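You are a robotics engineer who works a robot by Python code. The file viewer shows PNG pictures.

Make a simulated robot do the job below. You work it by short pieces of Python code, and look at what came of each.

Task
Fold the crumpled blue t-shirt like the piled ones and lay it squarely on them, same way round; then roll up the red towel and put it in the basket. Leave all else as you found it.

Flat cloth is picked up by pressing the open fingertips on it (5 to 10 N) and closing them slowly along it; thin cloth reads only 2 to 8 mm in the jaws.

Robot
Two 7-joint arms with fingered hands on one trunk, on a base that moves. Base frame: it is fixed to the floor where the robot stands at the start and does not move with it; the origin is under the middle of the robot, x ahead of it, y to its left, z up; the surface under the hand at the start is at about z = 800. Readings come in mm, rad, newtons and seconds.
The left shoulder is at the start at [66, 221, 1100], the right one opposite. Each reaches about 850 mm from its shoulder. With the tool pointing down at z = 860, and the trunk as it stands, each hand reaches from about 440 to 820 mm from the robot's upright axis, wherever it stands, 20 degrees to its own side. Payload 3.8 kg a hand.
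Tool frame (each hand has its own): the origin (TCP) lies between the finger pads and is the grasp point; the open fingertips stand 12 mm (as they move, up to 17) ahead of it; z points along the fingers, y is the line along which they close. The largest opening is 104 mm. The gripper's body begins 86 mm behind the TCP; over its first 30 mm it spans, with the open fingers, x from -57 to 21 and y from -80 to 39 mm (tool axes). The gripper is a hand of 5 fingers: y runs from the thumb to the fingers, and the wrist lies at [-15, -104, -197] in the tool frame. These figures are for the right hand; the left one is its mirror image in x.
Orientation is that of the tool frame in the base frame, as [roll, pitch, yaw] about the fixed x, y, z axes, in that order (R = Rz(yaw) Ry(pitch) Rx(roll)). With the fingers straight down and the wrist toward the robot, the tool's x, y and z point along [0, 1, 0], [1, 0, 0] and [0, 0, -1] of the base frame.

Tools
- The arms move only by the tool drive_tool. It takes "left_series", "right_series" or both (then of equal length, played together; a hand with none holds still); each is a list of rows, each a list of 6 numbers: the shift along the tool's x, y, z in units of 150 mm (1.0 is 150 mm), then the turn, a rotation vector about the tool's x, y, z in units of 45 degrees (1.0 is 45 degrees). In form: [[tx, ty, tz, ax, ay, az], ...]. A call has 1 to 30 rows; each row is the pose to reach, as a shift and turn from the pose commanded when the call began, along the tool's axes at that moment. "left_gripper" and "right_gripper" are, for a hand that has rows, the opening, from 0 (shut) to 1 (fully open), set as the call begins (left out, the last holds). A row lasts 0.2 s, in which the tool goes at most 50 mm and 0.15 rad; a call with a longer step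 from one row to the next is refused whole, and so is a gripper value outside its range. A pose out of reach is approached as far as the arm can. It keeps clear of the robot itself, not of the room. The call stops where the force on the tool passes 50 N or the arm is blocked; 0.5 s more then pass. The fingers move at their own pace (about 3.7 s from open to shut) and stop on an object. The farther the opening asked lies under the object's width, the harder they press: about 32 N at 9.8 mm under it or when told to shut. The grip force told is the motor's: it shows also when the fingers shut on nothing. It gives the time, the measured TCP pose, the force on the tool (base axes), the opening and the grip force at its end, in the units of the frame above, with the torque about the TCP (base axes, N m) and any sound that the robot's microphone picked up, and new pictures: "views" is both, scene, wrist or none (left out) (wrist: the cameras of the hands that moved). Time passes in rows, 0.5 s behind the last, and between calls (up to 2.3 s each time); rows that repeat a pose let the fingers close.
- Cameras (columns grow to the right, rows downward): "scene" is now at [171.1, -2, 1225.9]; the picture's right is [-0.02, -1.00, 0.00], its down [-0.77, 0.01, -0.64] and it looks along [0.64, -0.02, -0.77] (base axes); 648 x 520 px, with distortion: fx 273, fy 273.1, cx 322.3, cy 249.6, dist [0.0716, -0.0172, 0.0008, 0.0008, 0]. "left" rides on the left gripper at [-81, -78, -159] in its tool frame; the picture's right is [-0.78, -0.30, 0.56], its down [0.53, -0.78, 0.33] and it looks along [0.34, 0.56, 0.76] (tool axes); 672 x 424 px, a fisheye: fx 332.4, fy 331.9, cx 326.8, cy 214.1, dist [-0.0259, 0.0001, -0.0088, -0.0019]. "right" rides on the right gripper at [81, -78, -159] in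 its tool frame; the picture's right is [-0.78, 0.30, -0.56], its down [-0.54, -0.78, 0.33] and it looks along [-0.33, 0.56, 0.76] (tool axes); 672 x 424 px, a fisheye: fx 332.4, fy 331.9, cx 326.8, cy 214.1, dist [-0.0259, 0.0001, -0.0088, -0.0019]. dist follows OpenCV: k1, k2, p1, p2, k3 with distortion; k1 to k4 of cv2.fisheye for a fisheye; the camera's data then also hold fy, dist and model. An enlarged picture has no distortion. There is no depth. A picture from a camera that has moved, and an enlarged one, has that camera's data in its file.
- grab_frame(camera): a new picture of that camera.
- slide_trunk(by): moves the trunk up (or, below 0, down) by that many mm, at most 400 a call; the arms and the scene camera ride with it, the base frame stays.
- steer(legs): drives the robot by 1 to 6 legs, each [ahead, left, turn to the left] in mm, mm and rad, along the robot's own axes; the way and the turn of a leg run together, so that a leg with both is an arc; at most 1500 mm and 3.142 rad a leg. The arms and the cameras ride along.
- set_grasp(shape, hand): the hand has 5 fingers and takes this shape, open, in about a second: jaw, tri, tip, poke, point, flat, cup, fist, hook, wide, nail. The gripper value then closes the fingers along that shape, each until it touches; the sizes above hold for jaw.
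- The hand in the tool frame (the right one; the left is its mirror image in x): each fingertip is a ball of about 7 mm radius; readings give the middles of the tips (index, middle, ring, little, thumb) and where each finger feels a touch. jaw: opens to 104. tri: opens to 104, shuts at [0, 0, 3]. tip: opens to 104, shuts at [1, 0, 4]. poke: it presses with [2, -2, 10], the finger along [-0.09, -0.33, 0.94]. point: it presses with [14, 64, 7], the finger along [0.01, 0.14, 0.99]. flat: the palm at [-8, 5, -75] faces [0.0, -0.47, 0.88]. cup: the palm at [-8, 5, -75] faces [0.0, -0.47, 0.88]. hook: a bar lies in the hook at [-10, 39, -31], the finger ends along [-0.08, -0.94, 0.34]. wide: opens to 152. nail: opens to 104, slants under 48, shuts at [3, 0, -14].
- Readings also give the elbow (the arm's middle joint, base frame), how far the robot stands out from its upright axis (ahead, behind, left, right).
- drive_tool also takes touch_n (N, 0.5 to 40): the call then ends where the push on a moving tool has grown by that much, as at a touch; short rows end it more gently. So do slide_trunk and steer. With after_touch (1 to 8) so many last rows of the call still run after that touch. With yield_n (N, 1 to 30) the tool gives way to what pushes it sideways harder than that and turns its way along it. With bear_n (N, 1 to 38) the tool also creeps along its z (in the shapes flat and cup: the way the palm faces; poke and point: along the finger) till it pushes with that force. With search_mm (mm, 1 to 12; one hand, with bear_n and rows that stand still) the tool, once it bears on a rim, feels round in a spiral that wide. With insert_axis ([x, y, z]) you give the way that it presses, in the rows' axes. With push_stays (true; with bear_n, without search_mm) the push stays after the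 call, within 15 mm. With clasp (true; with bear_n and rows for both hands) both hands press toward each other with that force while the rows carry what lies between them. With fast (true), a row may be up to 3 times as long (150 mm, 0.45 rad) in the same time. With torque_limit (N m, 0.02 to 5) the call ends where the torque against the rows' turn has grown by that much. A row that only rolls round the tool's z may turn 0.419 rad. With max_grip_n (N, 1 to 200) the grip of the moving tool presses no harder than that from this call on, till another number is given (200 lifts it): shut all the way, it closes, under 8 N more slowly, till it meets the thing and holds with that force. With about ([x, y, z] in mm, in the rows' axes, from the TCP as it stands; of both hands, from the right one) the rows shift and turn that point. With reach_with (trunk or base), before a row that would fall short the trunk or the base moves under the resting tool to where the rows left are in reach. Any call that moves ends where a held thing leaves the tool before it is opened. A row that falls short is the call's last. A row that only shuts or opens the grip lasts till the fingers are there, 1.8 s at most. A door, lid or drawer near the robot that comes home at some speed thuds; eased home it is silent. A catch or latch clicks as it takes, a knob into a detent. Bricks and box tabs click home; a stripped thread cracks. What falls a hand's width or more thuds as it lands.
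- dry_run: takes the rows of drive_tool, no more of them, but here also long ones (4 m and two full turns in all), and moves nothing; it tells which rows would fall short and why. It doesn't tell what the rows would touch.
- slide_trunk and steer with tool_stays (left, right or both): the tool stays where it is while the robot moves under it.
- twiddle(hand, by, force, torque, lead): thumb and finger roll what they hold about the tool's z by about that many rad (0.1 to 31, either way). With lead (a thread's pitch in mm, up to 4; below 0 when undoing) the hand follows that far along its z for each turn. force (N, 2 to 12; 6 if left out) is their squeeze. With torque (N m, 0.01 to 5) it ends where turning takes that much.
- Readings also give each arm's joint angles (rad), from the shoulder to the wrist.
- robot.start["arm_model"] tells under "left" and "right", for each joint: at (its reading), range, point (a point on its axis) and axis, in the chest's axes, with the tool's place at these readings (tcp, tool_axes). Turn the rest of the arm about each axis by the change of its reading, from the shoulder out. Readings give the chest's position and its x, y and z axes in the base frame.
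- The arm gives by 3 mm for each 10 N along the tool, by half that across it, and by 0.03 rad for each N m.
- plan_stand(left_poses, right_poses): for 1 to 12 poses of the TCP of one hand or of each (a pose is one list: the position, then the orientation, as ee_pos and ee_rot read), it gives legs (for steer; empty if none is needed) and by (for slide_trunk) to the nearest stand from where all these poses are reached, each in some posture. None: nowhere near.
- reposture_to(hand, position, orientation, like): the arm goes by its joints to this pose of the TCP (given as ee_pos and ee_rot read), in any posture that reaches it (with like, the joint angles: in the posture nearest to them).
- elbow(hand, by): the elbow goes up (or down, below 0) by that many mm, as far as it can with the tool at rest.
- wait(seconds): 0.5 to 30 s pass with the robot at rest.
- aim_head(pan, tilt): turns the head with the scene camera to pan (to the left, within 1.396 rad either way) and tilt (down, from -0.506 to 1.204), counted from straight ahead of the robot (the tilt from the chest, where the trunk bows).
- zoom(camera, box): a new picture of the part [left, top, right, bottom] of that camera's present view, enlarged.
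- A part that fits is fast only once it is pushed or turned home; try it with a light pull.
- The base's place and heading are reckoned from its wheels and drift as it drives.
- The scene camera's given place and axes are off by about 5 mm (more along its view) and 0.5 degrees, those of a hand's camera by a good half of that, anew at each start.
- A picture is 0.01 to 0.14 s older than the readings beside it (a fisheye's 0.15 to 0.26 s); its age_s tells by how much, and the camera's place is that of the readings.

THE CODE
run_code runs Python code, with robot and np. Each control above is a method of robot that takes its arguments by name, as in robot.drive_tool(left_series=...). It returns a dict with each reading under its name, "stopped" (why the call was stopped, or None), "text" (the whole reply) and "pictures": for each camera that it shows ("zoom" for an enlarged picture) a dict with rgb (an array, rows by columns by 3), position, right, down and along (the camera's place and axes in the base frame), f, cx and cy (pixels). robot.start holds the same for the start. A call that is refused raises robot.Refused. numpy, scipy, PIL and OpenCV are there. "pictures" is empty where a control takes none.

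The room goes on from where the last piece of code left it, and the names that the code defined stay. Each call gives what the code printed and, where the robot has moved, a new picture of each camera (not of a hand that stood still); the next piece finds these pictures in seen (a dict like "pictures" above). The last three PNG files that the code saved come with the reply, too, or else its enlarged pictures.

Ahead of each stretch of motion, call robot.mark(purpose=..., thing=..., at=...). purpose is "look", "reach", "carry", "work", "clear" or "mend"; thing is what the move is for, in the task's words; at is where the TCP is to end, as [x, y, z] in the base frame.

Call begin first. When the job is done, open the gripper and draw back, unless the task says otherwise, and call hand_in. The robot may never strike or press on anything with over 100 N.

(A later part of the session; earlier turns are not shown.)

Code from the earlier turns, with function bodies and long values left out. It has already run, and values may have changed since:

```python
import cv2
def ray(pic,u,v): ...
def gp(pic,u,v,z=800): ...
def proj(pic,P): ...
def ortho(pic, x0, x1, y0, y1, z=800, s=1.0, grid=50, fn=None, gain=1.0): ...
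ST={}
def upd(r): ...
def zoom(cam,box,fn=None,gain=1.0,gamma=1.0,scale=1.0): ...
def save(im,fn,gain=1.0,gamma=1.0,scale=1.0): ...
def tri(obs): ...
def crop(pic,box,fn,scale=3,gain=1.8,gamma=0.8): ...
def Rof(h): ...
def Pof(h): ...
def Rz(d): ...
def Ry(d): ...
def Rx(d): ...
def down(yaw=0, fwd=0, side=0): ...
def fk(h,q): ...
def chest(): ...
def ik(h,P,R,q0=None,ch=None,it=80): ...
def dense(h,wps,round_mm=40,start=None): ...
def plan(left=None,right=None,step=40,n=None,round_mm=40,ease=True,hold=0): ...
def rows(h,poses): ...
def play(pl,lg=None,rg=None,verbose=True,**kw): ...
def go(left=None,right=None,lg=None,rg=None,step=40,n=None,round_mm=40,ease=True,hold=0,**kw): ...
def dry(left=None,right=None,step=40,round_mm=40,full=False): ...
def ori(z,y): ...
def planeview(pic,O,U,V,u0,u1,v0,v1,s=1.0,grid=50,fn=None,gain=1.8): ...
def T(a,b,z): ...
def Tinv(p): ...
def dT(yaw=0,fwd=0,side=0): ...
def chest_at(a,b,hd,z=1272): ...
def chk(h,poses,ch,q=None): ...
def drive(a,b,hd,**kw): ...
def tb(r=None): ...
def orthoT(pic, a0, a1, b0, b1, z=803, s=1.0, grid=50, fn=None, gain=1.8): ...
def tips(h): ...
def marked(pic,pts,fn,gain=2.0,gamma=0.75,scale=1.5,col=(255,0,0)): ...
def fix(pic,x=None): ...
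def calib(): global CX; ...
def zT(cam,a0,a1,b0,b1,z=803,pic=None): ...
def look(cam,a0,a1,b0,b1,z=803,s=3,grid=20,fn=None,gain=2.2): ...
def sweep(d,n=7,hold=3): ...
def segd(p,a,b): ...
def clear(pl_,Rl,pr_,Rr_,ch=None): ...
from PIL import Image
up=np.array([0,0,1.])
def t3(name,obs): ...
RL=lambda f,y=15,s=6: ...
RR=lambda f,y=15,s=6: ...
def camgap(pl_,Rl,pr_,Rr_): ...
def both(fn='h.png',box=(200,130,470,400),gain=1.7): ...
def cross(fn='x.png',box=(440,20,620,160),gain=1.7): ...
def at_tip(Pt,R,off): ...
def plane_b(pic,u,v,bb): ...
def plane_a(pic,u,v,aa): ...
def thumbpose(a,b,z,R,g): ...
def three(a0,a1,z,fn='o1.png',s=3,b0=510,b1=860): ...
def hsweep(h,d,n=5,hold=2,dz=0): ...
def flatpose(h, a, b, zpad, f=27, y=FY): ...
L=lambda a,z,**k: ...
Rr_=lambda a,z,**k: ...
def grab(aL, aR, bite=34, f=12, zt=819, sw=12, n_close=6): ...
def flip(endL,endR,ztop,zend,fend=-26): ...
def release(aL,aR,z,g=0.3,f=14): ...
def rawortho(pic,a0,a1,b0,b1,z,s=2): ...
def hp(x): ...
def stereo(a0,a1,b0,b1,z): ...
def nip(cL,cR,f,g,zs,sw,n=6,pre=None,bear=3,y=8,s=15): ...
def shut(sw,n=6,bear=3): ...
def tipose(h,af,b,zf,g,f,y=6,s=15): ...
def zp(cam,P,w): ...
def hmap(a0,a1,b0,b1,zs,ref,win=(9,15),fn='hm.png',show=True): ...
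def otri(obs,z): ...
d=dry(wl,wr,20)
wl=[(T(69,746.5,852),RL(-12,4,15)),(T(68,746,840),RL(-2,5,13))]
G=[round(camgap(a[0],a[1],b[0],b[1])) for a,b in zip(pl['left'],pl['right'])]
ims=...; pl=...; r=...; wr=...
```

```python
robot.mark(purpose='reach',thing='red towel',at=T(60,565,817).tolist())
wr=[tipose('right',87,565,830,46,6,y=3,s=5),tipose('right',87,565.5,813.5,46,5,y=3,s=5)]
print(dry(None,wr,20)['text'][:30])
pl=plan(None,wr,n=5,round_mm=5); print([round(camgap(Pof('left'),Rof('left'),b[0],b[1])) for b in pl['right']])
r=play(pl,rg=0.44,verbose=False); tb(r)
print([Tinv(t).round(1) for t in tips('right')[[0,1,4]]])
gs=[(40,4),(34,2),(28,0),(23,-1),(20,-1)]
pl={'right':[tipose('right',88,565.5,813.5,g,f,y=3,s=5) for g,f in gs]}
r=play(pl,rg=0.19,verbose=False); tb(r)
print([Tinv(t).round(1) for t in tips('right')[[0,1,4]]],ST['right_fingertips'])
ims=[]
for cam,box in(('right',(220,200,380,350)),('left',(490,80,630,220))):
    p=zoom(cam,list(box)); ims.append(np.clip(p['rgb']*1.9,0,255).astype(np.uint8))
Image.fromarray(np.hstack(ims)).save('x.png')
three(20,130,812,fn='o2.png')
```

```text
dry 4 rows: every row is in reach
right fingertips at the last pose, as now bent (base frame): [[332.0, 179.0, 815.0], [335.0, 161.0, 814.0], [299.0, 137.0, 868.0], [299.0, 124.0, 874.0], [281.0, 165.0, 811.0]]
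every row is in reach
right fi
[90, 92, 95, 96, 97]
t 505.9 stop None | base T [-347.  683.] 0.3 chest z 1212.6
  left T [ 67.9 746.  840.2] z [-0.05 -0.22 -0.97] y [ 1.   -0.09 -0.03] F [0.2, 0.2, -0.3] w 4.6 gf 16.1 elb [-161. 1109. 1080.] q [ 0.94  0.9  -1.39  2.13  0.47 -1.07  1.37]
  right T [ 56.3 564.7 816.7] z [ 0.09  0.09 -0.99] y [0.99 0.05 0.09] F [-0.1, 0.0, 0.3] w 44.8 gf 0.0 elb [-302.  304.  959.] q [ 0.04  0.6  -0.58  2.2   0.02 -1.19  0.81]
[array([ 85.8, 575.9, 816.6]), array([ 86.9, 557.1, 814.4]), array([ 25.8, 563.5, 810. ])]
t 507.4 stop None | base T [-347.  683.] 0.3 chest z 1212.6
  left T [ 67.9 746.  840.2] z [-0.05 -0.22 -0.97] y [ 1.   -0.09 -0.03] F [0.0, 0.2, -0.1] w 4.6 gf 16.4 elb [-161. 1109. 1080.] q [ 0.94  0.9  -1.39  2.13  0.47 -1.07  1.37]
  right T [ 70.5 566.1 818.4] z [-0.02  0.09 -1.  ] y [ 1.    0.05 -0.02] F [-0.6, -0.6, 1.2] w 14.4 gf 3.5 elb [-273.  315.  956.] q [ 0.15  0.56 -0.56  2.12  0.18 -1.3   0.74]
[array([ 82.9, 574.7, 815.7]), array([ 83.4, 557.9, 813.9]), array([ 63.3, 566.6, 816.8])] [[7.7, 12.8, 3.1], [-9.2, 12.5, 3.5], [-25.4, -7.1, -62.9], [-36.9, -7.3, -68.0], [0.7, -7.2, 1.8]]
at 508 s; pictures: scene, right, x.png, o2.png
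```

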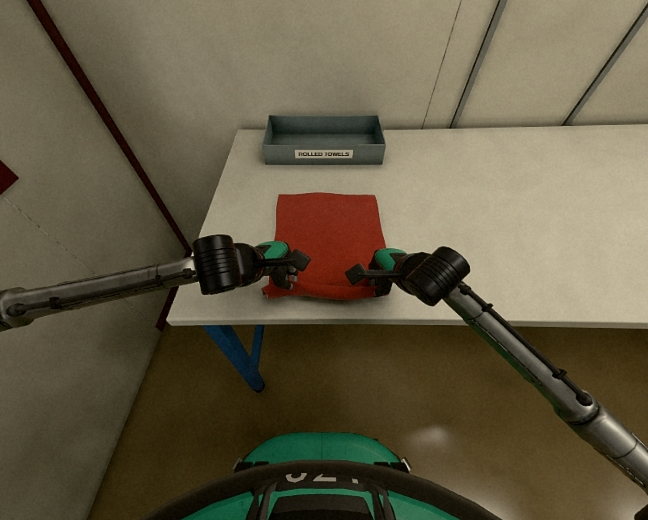

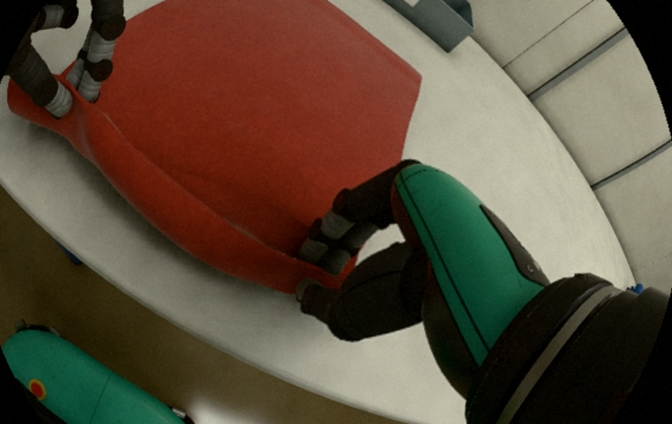

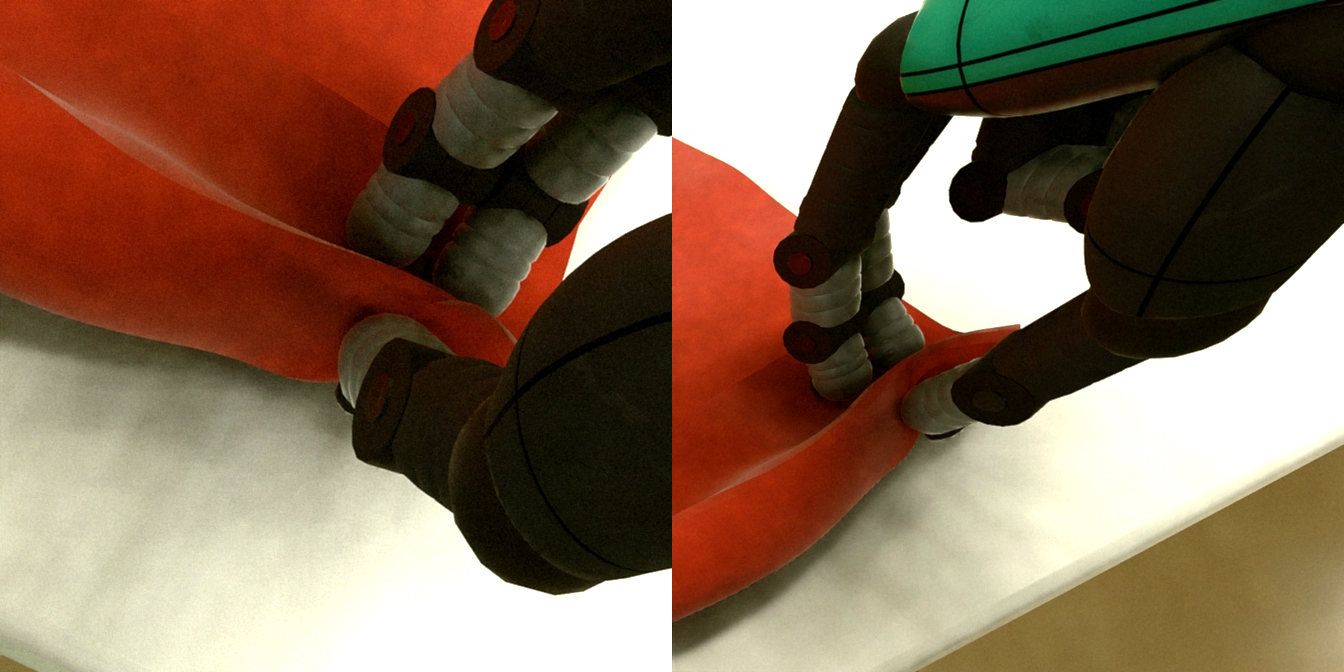

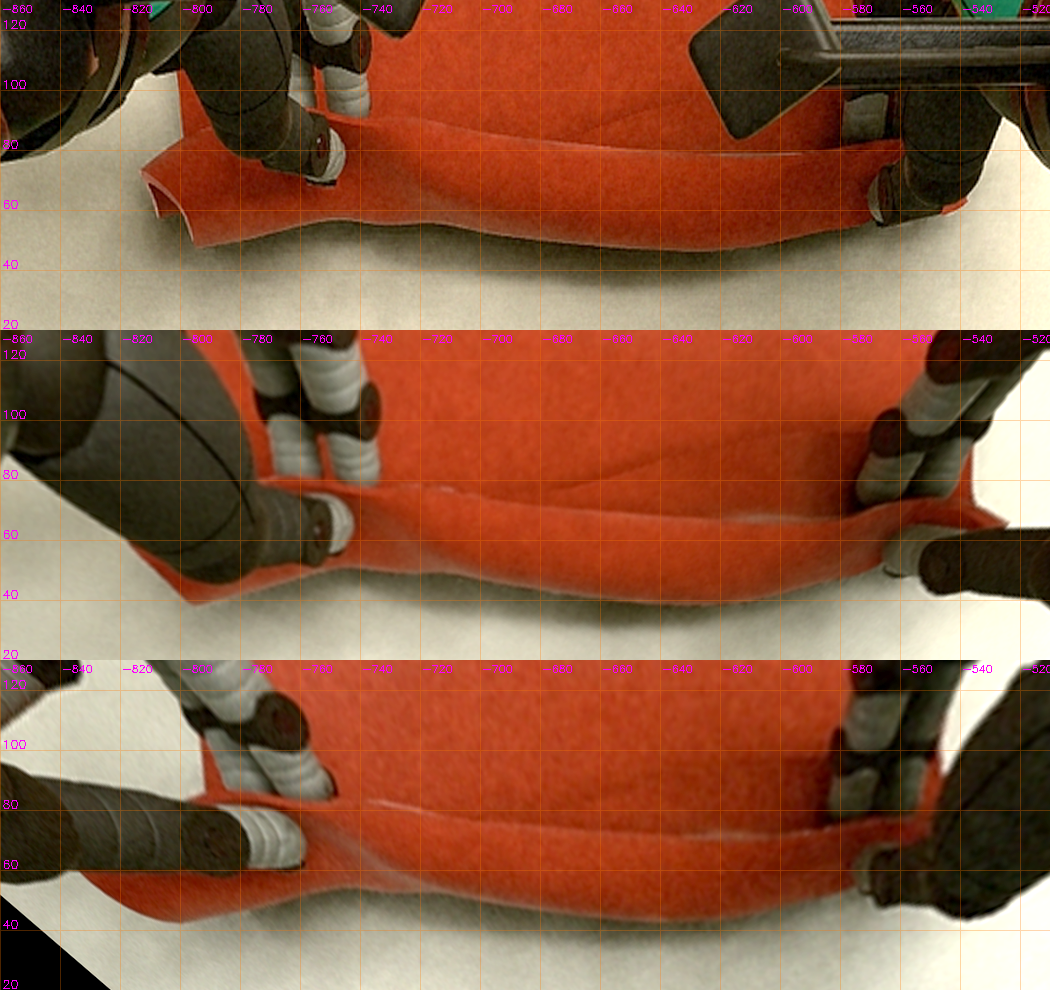

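```python
robot.mark(purpose='work',thing='red towel',at=T(78,565,858).tolist())
r=robot.drive_tool(right_series=hsweep('right',3.5,3,2),right_gripper=0,max_grip_n=16); upd(r); tb(r)
wl=[(T(69,746,850),RL(-10,4,13)),(T(72,746,860),RL(-26,2,13))]; wr=[(T(75,565.5,840),RR(-9,3,8)),(T(79,564.5,858),RR(-26,2,10))]
d=dry(wl,wr,20); print(d['text'][:30])
pl=plan(wl,wr,n=7,round_mm=6); G=[round(camgap(a[0],a[1],b[0],b[1])) for a,b in zip(pl['left'],pl['right'])]; print(G)
if d['text'].startswith('every') and min(G)>=70 and ST['right_grip_width']>2:
    r=play(pl,verbose=False); tb(r)
    both('h0.png',(170,130,470,424))
    three(20,150,835,fn='o2.png')
```

```text
t 509.2 stop None | base T [-347.  683.] 0.3 chest z 1212.6
  left T [ 67.8 746.  840.2] z [-0.05 -0.22 -0.97] y [ 1.   -0.09 -0.03] F [0.0, 0.1, -0.3] w 4.6 gf 16.5 elb [-161. 1109. 1080.] q [ 0.94  0.9  -1.39  2.13  0.47 -1.07  1.37]
  right T [ 73.7 566.1 818.5] z [-0.02  0.09 -1.  ] y [ 1.    0.05 -0.02] F [-0.8, 0.1, 0.9] w 8.4 gf 15.3 elb [-270.  317.  955.] q [ 0.16  0.55 -0.56  2.11  0.18 -1.3   0.74]
dry 10 rows: every row is in reach
left fingertips at the last pose, as now bent (base frame): [[320.0, 340.0, 854.0], [319.0, 357.0, 851.0], [334.0, 388.0, 915.0], [335.0, 401.0, 917.0], [305.0, 347.0, 862.0]]
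right fingertips at the last pose, as now bent (base frame): [[338.0, 178.0, 852.0], [338.0, 161.0, 849.0], [356.0, 134.0, 914.0], [357.0, 122.0, 916.0], [323.0, 169.0, 859.0]]
every row is in reach
left fin
[86, 86, 86, 86, 86, 86, 86]
t 511.1 stop None | base T [-347.  683.] 0.3 chest z 1212.6
  left T [ 72.3 745.9 859.5] z [-0.44 -0.2  -0.88] y [ 0.9  -0.03 -0.44] F [0.3, 0.2, -0.2] w 4.6 gf 15.5 elb [-120. 1078. 1091.] q [ 1.08  0.75 -1.3   1.87  1.06 -1.31  1.15]
  right T [ 79.  564.4 857.5] z [-0.44  0.15 -0.88] y [ 0.9   0.04 -0.44] F [-0.3, 0.0, -0.3] w 6.5 gf 15.7 elb [-192.  351.  966.] q [ 0.46  0.42 -0.48  1.88  0.59 -1.75  0.66]
at 511 s; pictures: scene, right, left, h0.png, o2.png
```

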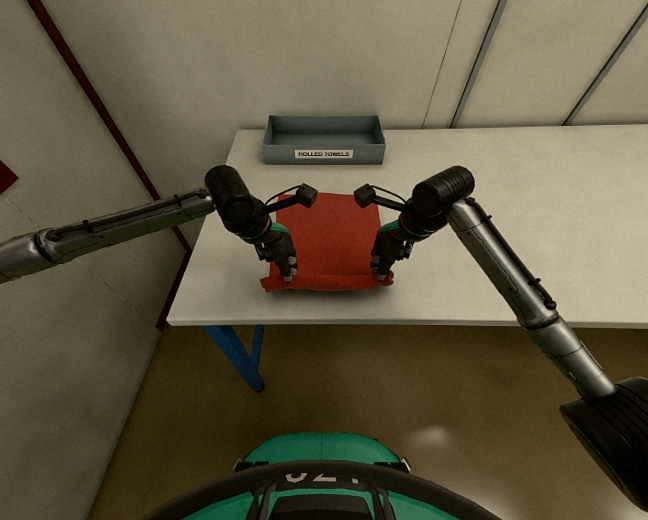

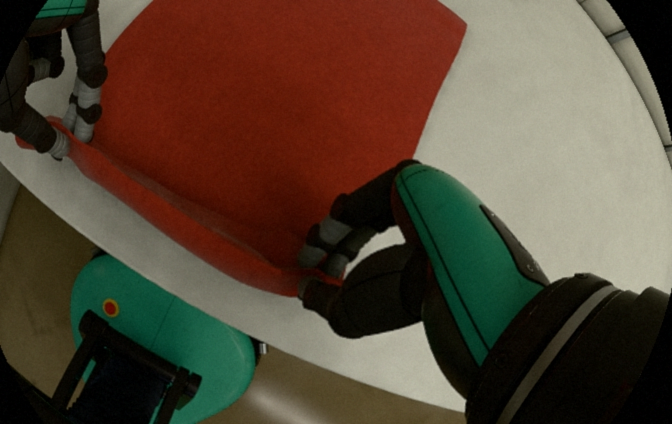

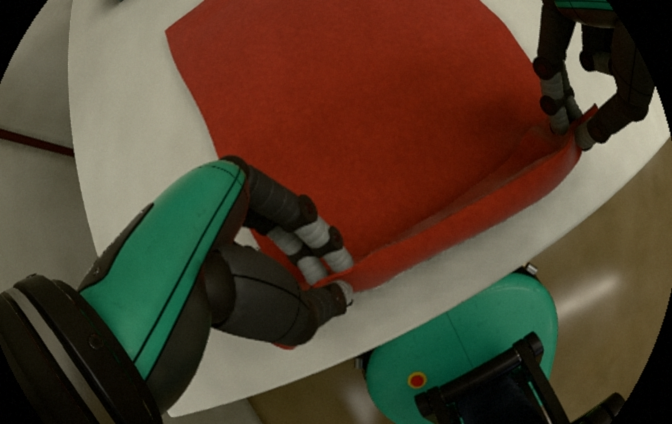

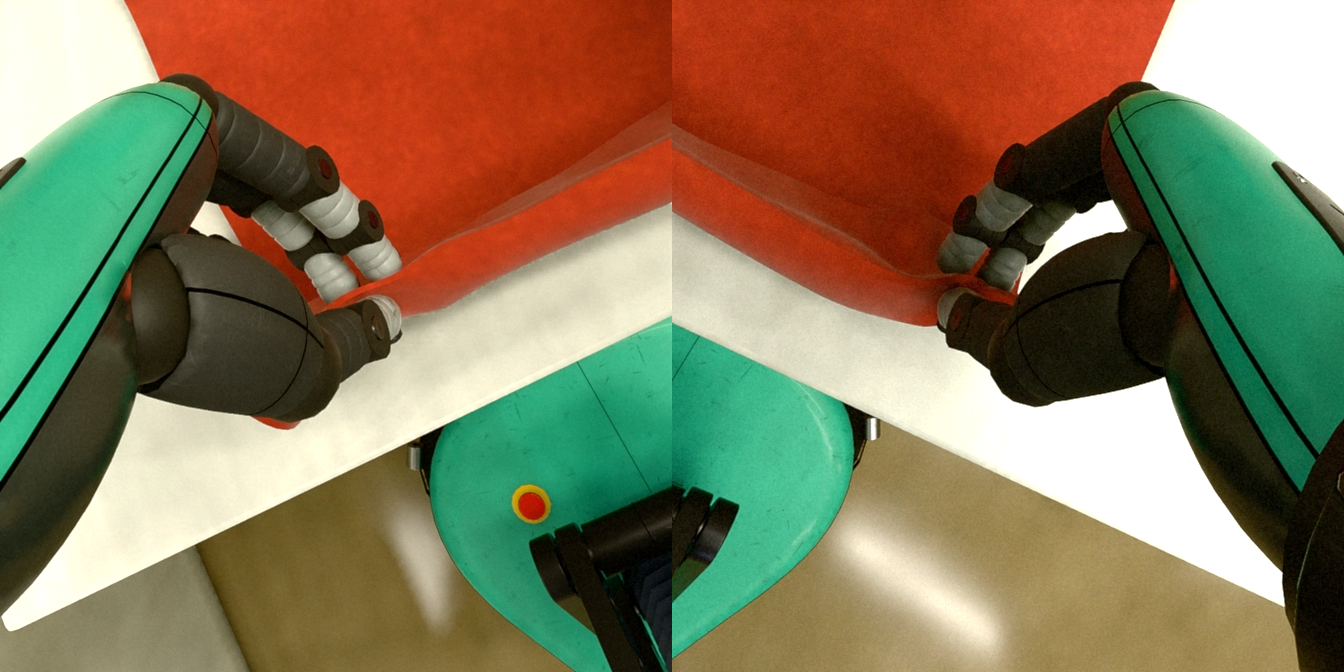

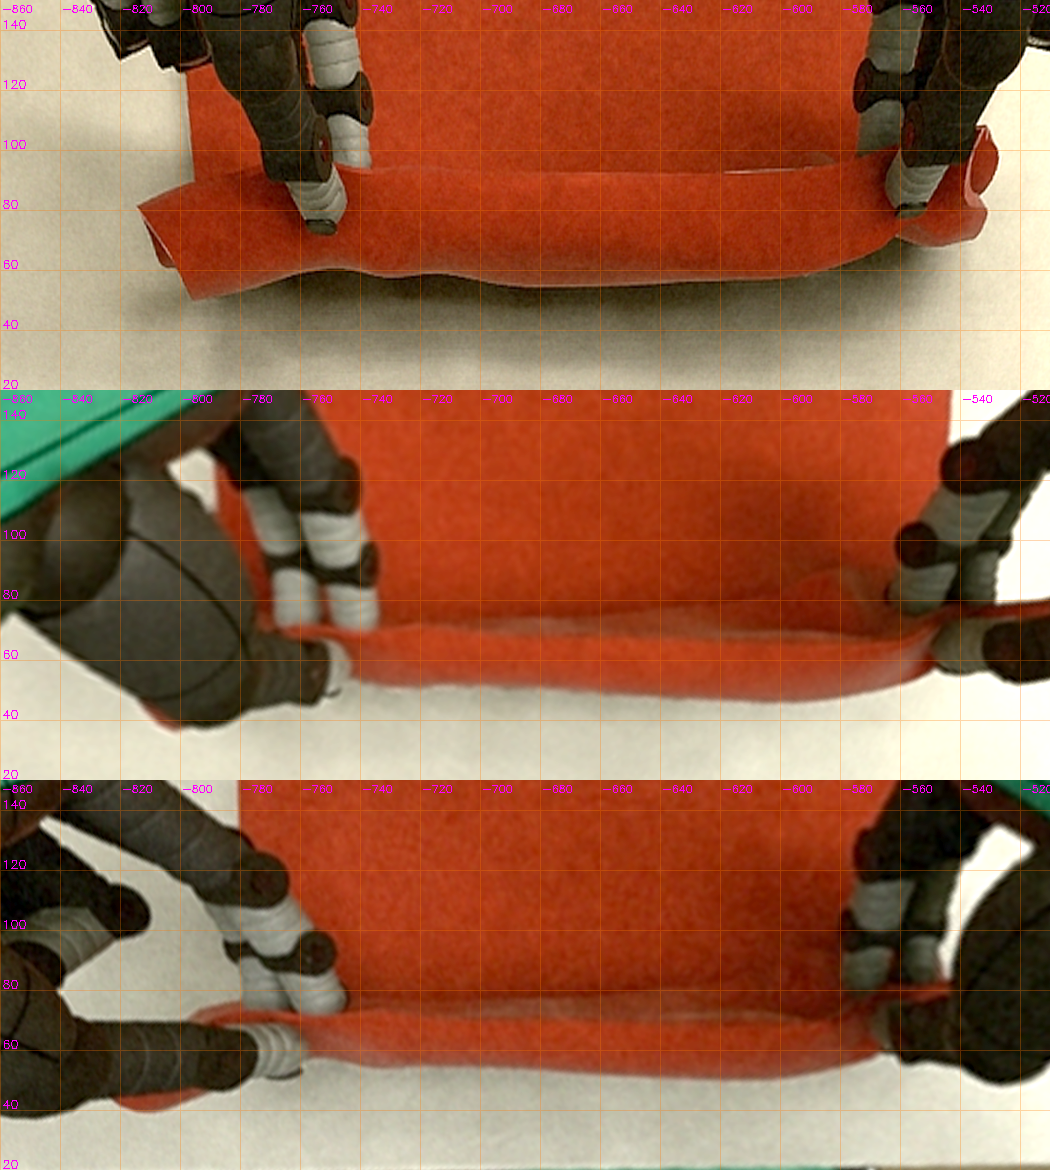

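```python
W=[(62,851,-28,9,14),(56,843,-30,7,16),(62,837,-32,7,16),(73,832,-35,7,16),(84,826,-38,7,16),(90,822,-39,7,16)]
wl=[(T(a,746,z+1),RL(f,2,sl)) for a,z,f,sl,sr in W]; wr=[(T(a+7,564.5,z-1+(2 if z<825 else 0)),RR(f,1,sr)) for a,z,f,sl,sr in W]
d=dry(wl,wr,20); print(d['text'][:500])
pl=plan(wl,wr,n=12,round_mm=3); G=[round(camgap(a[0],a[1],b[0],b[1])) for a,b in zip(pl['left'],pl['right'])]; print(G)
print([Tinv(p).round()[[0,2]].tolist() for p,R in pl['left']])
for h in('left','right'):
    p,R=pl[h][-1]; print([Tinv(p+R@np.array(t)).round(1) for t in ST[h+'_fingertips']])
```

```text
dry 8 rows: every row is in reach
left fingertips at the last pose, as now bent (base frame): [[335.0, 342.0, 816.0], [334.0, 359.0, 815.0], [366.0, 384.0, 875.0], [368.0, 397.0, 878.0], [323.0, 349.0, 828.0]]
right fingertips at the last pose, as now bent (base frame): [[354.0, 178.0, 817.0], [352.0, 161.0, 815.0], [383.0, 129.0, 869.0], [384.0, 116.0, 872.0], [341.0, 169.0, 827.0]]
every row is in reach
left fingertips at the last pose, as now bent (base frame): [[335.0, 342.0, 816.0], [334.0, 359.0, 815.0], [366.0, 384.0, 875.0], [368.0, 397.0, 878.0], [323.0, 349.0, 828.0]]
right fingertips at the last pose, as now bent (base frame): [[354.0, 178.0, 817.0], [352.0, 161.0, 815.0], [383.0, 129.0, 869.0], [384.0, 116.0, 872.0], [341.0, 169.0, 827.0]]
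[85, 85, 86, 86, 86, 86, 86, 86, 86, 85, 85, 85]
[[71.0, 859.0], [68.0, 857.0], [65.0, 854.0], [62.0, 851.0], [58.0, 847.0], [58.0, 842.0], [63.0, 837.0], [70.0, 835.0], [76.0, 832.0], [82.0, 828.0], [87.0, 825.0], [90.0, 823.0]]
[array([ 93.6, 737.9, 815.5]), array([ 94. , 754. , 814.9]), array([126.5, 777.2, 874.6]), array([129.7, 790.4, 876.6]), array([ 81.3, 745.3, 826.9])]
[array([103.8, 573. , 816.6]), array([100.8, 556.5, 814.1]), array([130.1, 522.6, 869.7]), array([128.9, 510.3, 871.3]), array([ 89.8, 563.5, 827. ])]
at 511 s; pictures: scene
```

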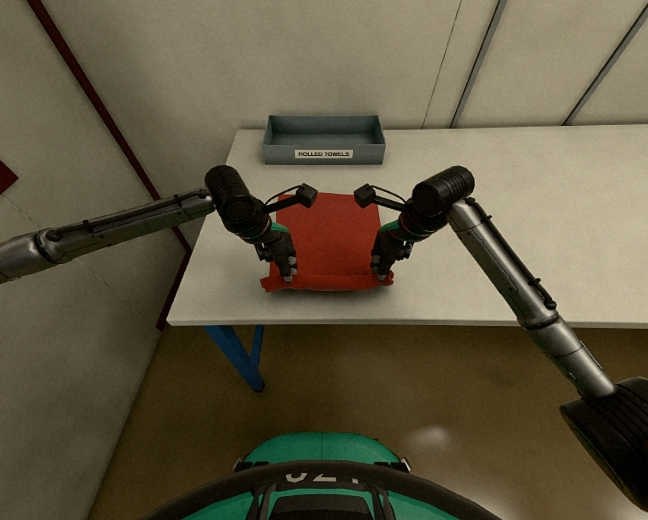

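```python
robot.mark(purpose='work',thing='red towel',at=T(97,564.5,823).tolist())
r=play(pl,verbose=False); tb(r)
both('h0.png',(170,130,470,424))
three(20,150,812,fn='o2.png')
```

```text
t 513.9 stop None | base T [-347.  683.] 0.3 chest z 1213.4
  left T [ 89.8 746.1 823.1] z [-0.63 -0.11 -0.77] y [ 0.78 -0.03 -0.63] F [0.3, 0.2, -0.2] w 4.2 gf 15.8 elb [ -88. 1025. 1082.] q [ 1.12  0.55 -1.34  1.49  1.22 -1.42  0.94]
  right T [ 96.8 564.9 823. ] z [-0.61  0.27 -0.75] y [ 0.78  0.02 -0.63] F [-0.8, 0.4, 1.2] w 4.6 gf 16.4 elb [-168.  375.  972.] q [ 0.54  0.33 -0.44  1.55  0.7  -1.75  0.63]
at 514 s; pictures: scene, right, left, h0.png, o2.png
```

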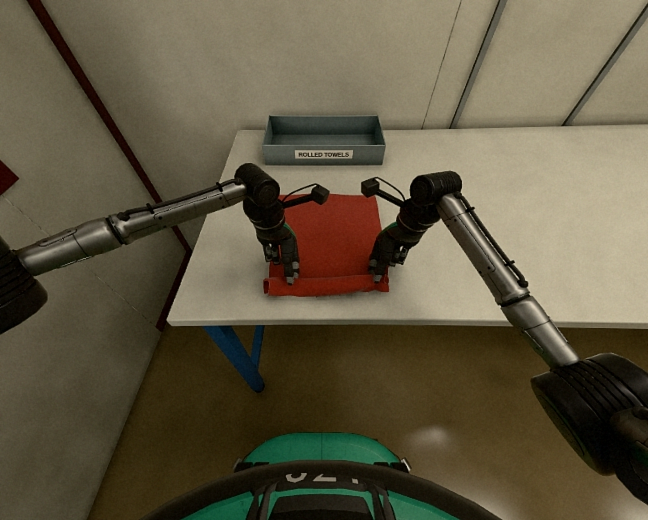

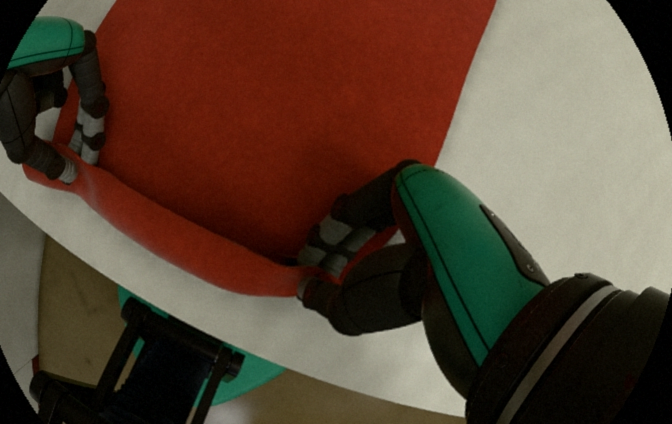

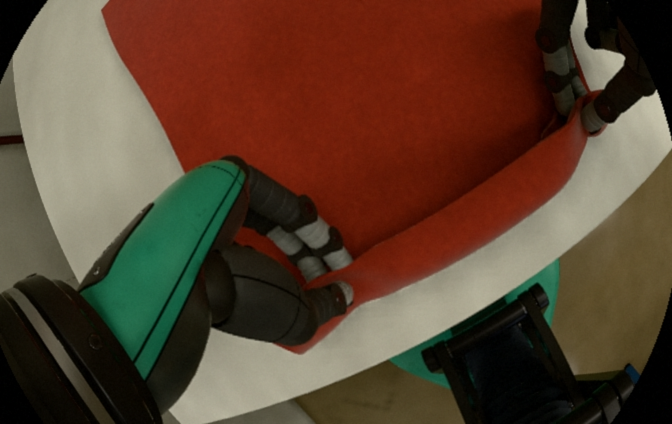

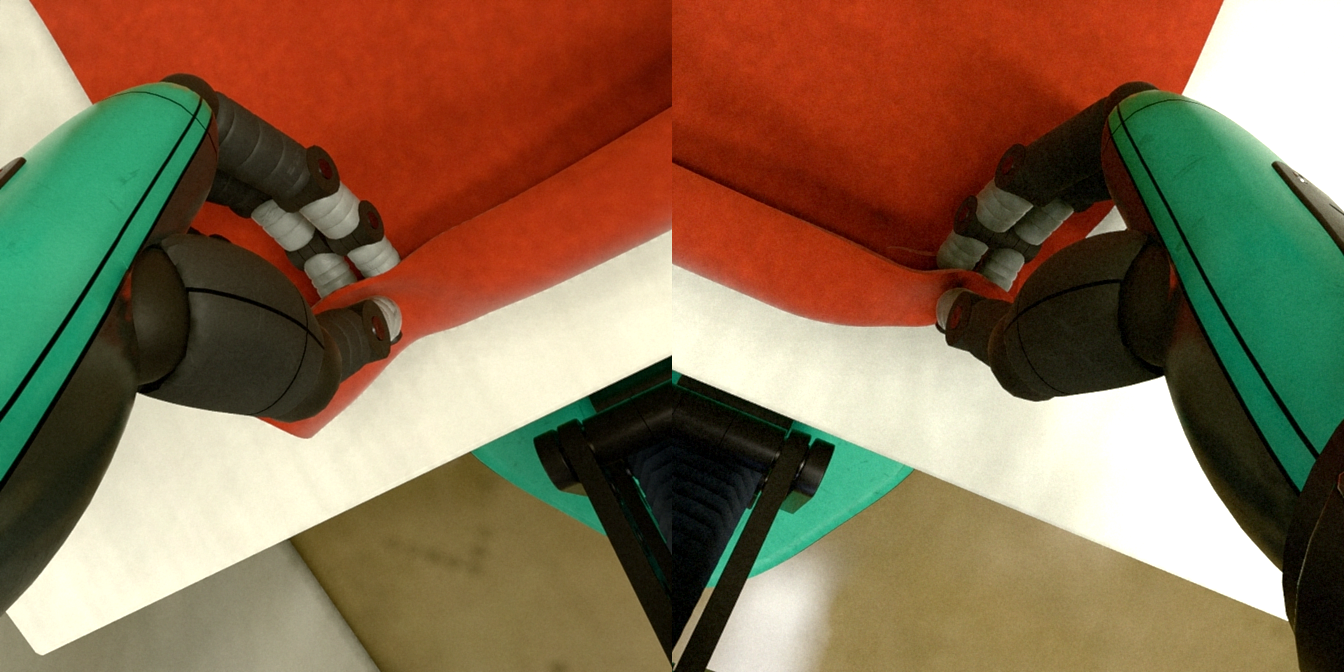

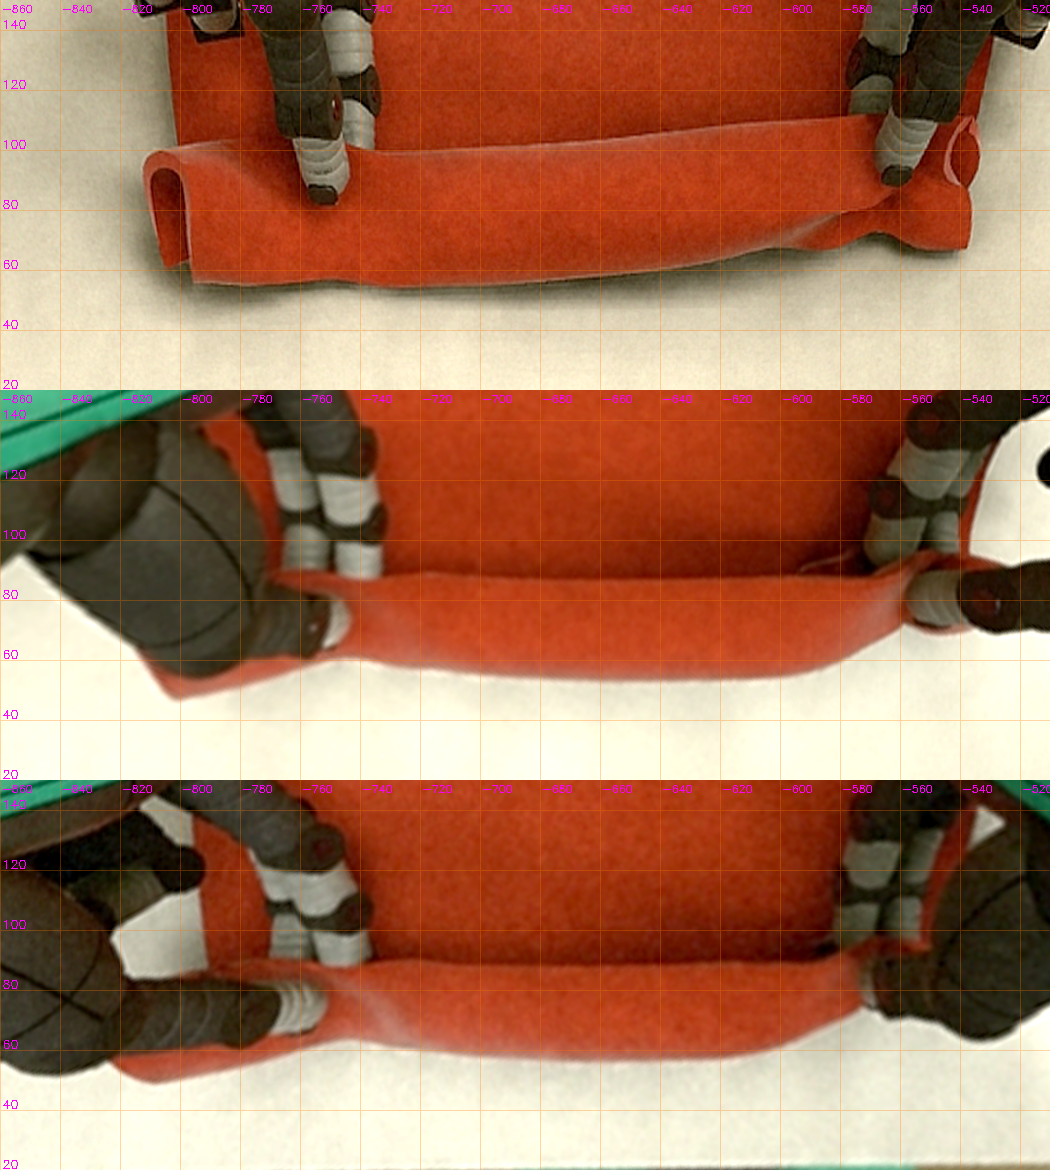

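```python
ims=[]
for cam,box in(('left',(510,70,630,190)),('right',(230,210,370,330)),('scene',(360,262,400,302)),('scene',(256,266,296,306))):
    p=zoom(cam,list(box)); ims.append(cv2.resize((255*np.clip(p['rgb']/255*2.0,0,1)**0.7).astype(np.uint8),(650,650)))
Image.fromarray(np.vstack([np.hstack(ims[:2]),np.hstack(ims[:1:-1])])).save('x.png')
```

```text
at 514 s; pictures: x.png
```

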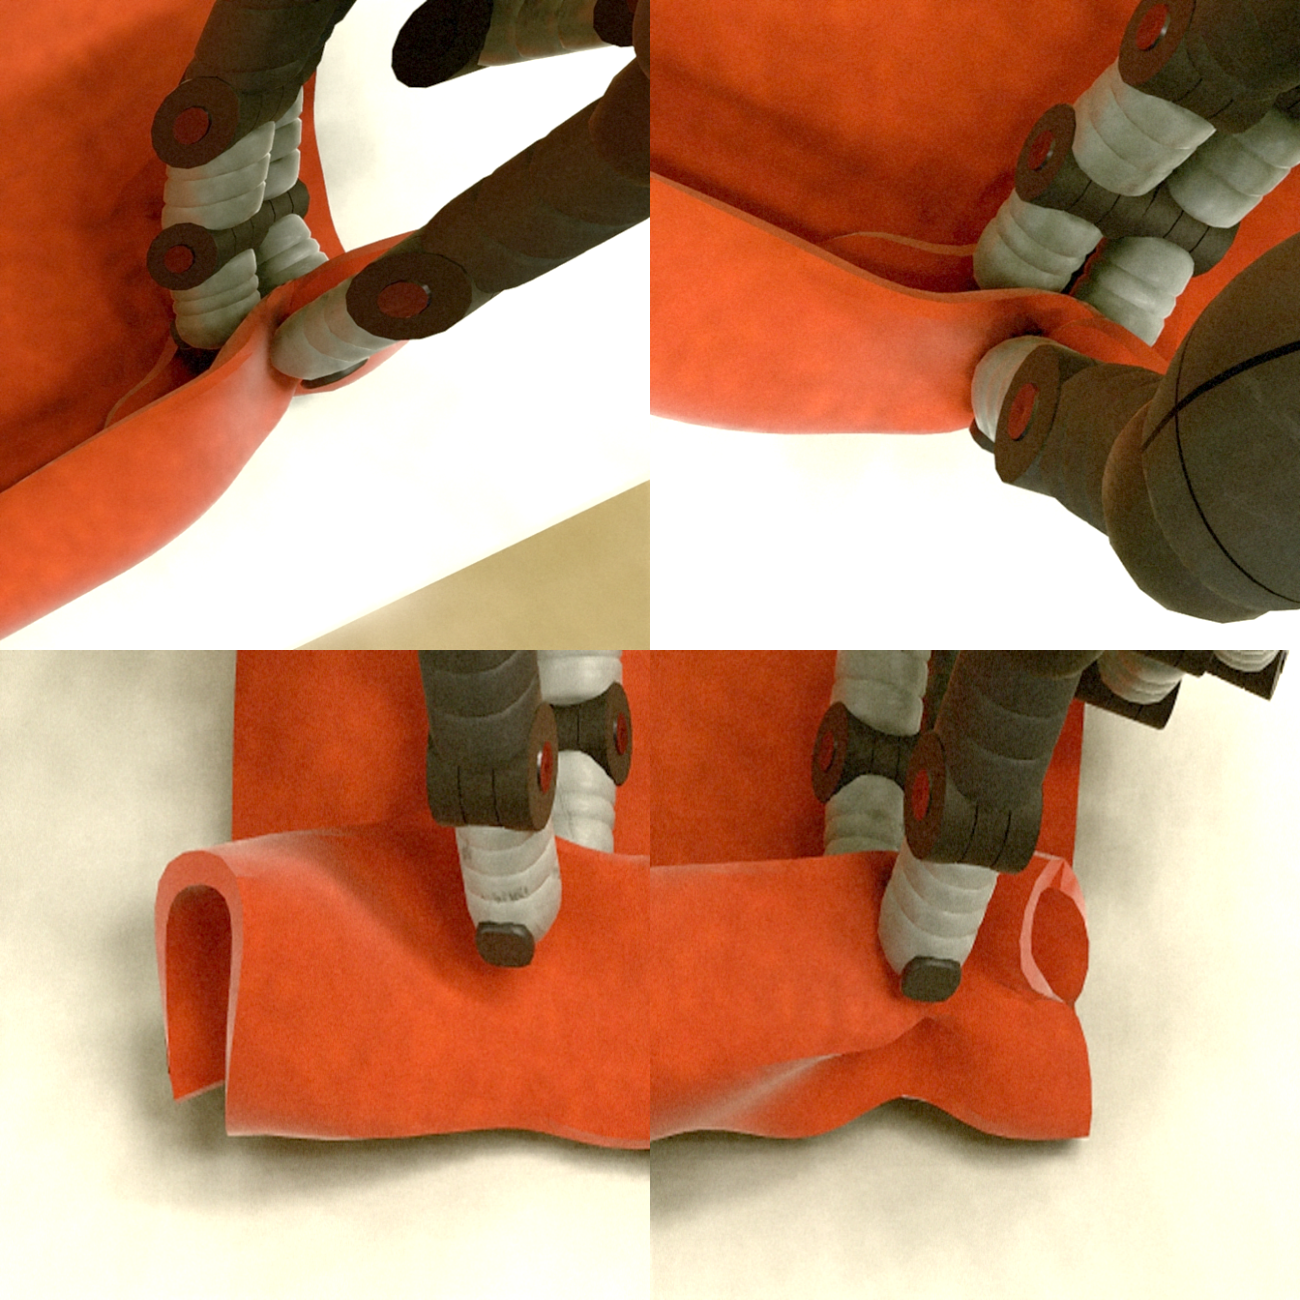

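```python
wl=[(T(93,746,825),RL(-40,2,7)),(T(97,746,823),RL(-41,2,7))]; wr=[(T(104,564.9,830),RR(-41,1,16)),(T(117,565.3,826),RR(-44,1,16))]
d=dry(wl,wr,20); print(d['text'][:30])
pl=plan(wl,wr,n=4,round_mm=3); G=[round(camgap(a[0],a[1],b[0],b[1])) for a,b in zip(pl['left'],pl['right'])]; print(G)
if d['text'].startswith('every') and min(G)>=70:
    r=play(pl,verbose=False); tb(r)
ims=[]
for cam,box in(('left',(510,60,630,180)),('right',(230,210,370,330)),('scene',(358,256,398,296)),('scene',(256,266,296,306))):
    p=zoom(cam,list(box)); ims.append(cv2.resize((255*np.clip(p['rgb']/255*2.0,0,1)**0.7).astype(np.uint8),(650,650)))
Image.fromarray(np.vstack([np.hstack(ims[:2]),np.hstack(ims[:1:-1])])).save('x.png')
```

```text
dry 4 rows: every row is in reach
left fingertips at the last pose, as now bent (base frame): [[342.0, 342.0, 817.0], [341.0, 359.0, 815.0], [375.0, 384.0, 874.0], [377.0, 397.0, 876.0], [330.0, 349.0, 827.0]]
right fingertips at the last pose, as now bent (base frame): [[374.0, 179.0, 819.0], [371.0, 164.0, 817.0], [408.0, 131.0, 869.0], [408.0, 118.0, 872.0], [360.0, 171.0, 829.0]]
every row is in reach
left fin
[86, 87, 88, 90]
t 515.2 stop None | base T [-347.  683.] 0.3 chest z 1213.4
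  left T [ 97.  745.9 823.4] z [-0.66 -0.1  -0.75] y [ 0.75 -0.02 -0.66] F [0.3, 0.0, 0.2] w 4.2 gf 16.3 elb [ -82. 1015. 1083.] q [ 1.13  0.5  -1.34  1.42  1.25 -1.45  0.91]
  right T [117.  565.  826.3] z [-0.67  0.26 -0.69] y [ 0.72  0.01 -0.69] F [-0.9, 0.4, -0.2] w 4.6 gf 15.8 elb [-137.  391.  989.] q [ 0.67  0.27 -0.46  1.35  0.72 -1.8   0.59]
at 515 s; pictures: scene, right, left, x.png
```

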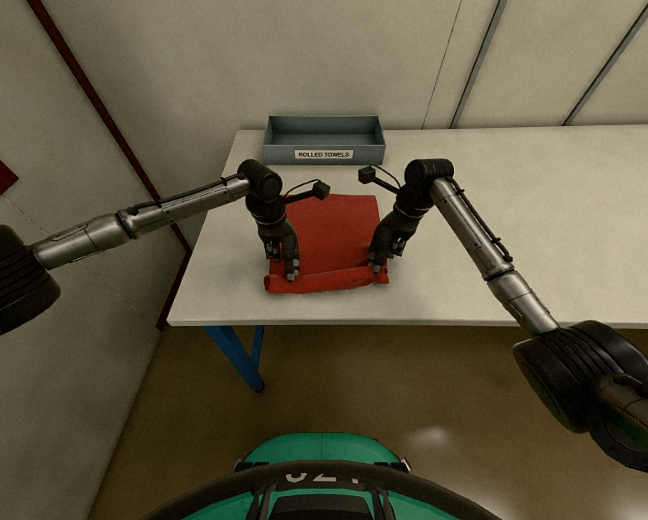

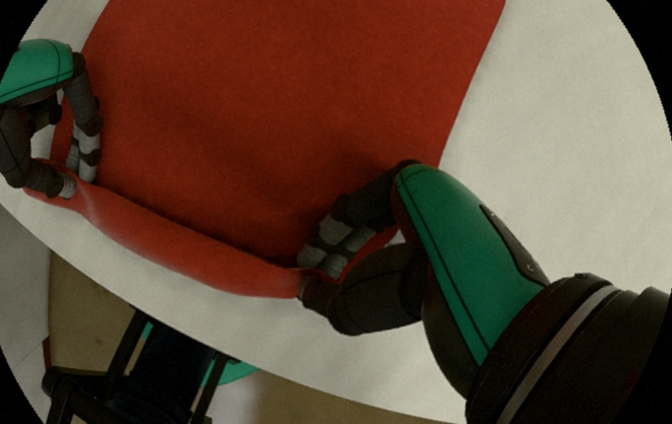

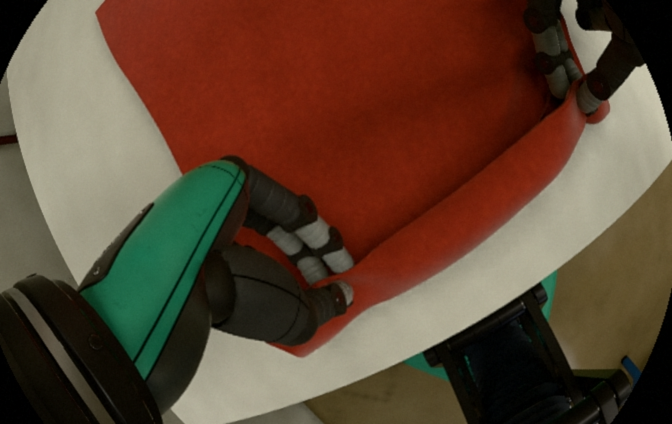

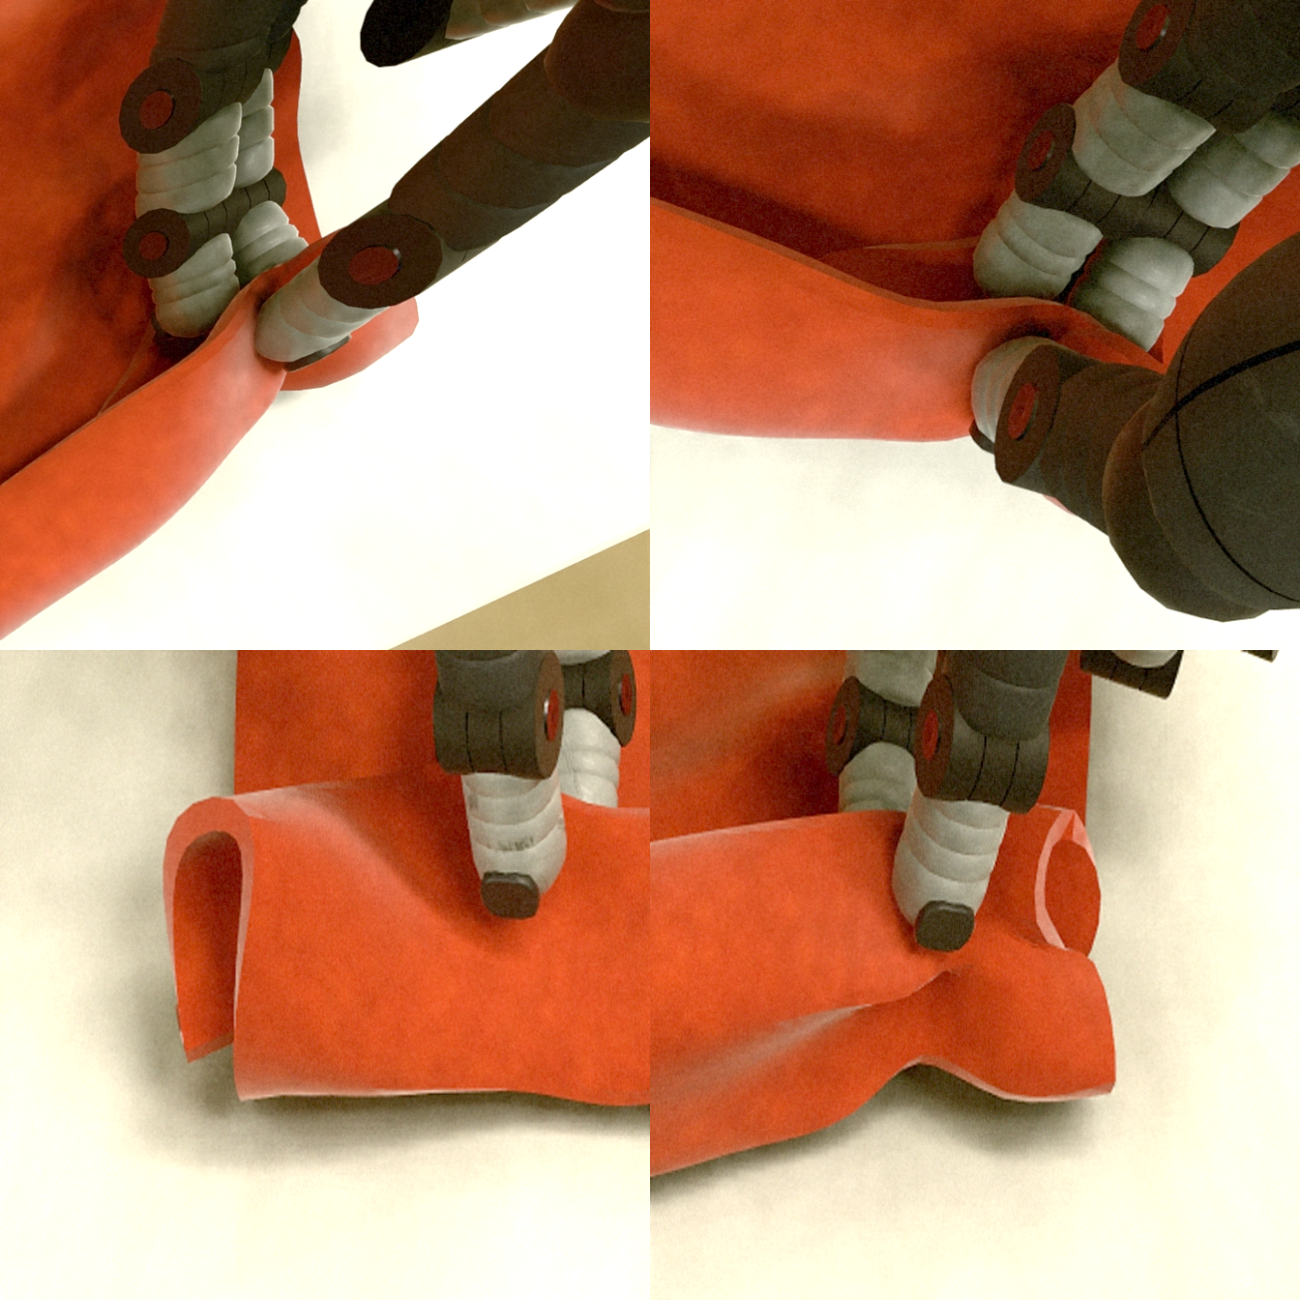

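```python
wl=[(T(95,746,822),RL(-40,2,7))]; wr=[(T(101,565,824),RR(-41,1,16))]
r=go(left=wl,right=wr,n=3,verbose=False); tb(r)
robot.mark(purpose='reach',thing='red towel',at=T(85,600,852).tolist())
fw=T(1,0,0)-T(0,0,0)
pl_,pr_=Pof('left'),Pof('right')
wl=[(pl_+fw*8+up*22,RL(-28,3,9)),(T(80,746,856),RL(2,6,15))]; wr=[(pr_+fw*8+up*22,RR(-28,2,15)),(T(86,600,856),RR(2,6,15))]
pl=plan(wl,wr,n=9,round_mm=8)
for h,p in(('left',pl_),('right',pr_)): pl[h]=[(p+fw*k*0.7+up*k,Rof(h)) for k in(1,2.2,3.5)]+[(q+(fw*2.1+up*3.5)*(1-i/8),R) for i,(q,R) in enumerate(pl[h])]
G=[round(camgap(a[0],a[1],b[0],b[1])) for a,b in zip(pl['left'],pl['right'])]; print(G)
if min(G)>=70:
    r=play(pl,lg=0.17,rg=0.17,verbose=False); tb(r)
    both('h0.png',(170,130,470,424))
    three(20,170,812,fn='o2.png')
```

```text
t 516.2 stop None | base T [-347.  683.] 0.3 chest z 1213.4
  left T [ 95.5 745.6 821.8] z [-0.64 -0.1  -0.76] y [ 0.77 -0.02 -0.64] F [0.8, 0.4, 0.6] w 4.2 gf 15.7 elb [ -84. 1018. 1082.] q [ 1.13  0.52 -1.34  1.44  1.23 -1.43  0.92]
  right T [101.1 565.3 824.2] z [-0.64  0.27 -0.72] y [ 0.75  0.01 -0.66] F [-0.3, 0.0, 1.1] w 4.6 gf 15.6 elb [-157.  380.  976.] q [ 0.58  0.31 -0.44  1.49  0.71 -1.78  0.63]
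[84, 84, 84, 85, 86, 88, 88, 88, 88, 89, 90, 90]
t 519.1 stop None | base T [-347.  683.] 0.3 chest z 1213.2
  left T [ 79.2 746.2 855.8] z [ 0.01 -0.26 -0.97] y [ 0.99 -0.11  0.04] F [0.1, 0.4, 0.0] w 19.8 gf 0.0 elb [-168. 1116. 1084.] q [ 0.92  0.93 -1.36  2.15  0.43 -1.    1.37]
  right T [ 85.7 599.5 856. ] z [ 0.01  0.26 -0.97] y [0.99 0.11 0.04] F [-0.2, -0.2, -0.2] w 17.9 gf 0.1 elb [-268.  327.  951.] q [ 0.16  0.5  -0.49  2.14  0.32 -1.22  0.68]
at 519 s; pictures: scene, right, left, h0.png, o2.png
```

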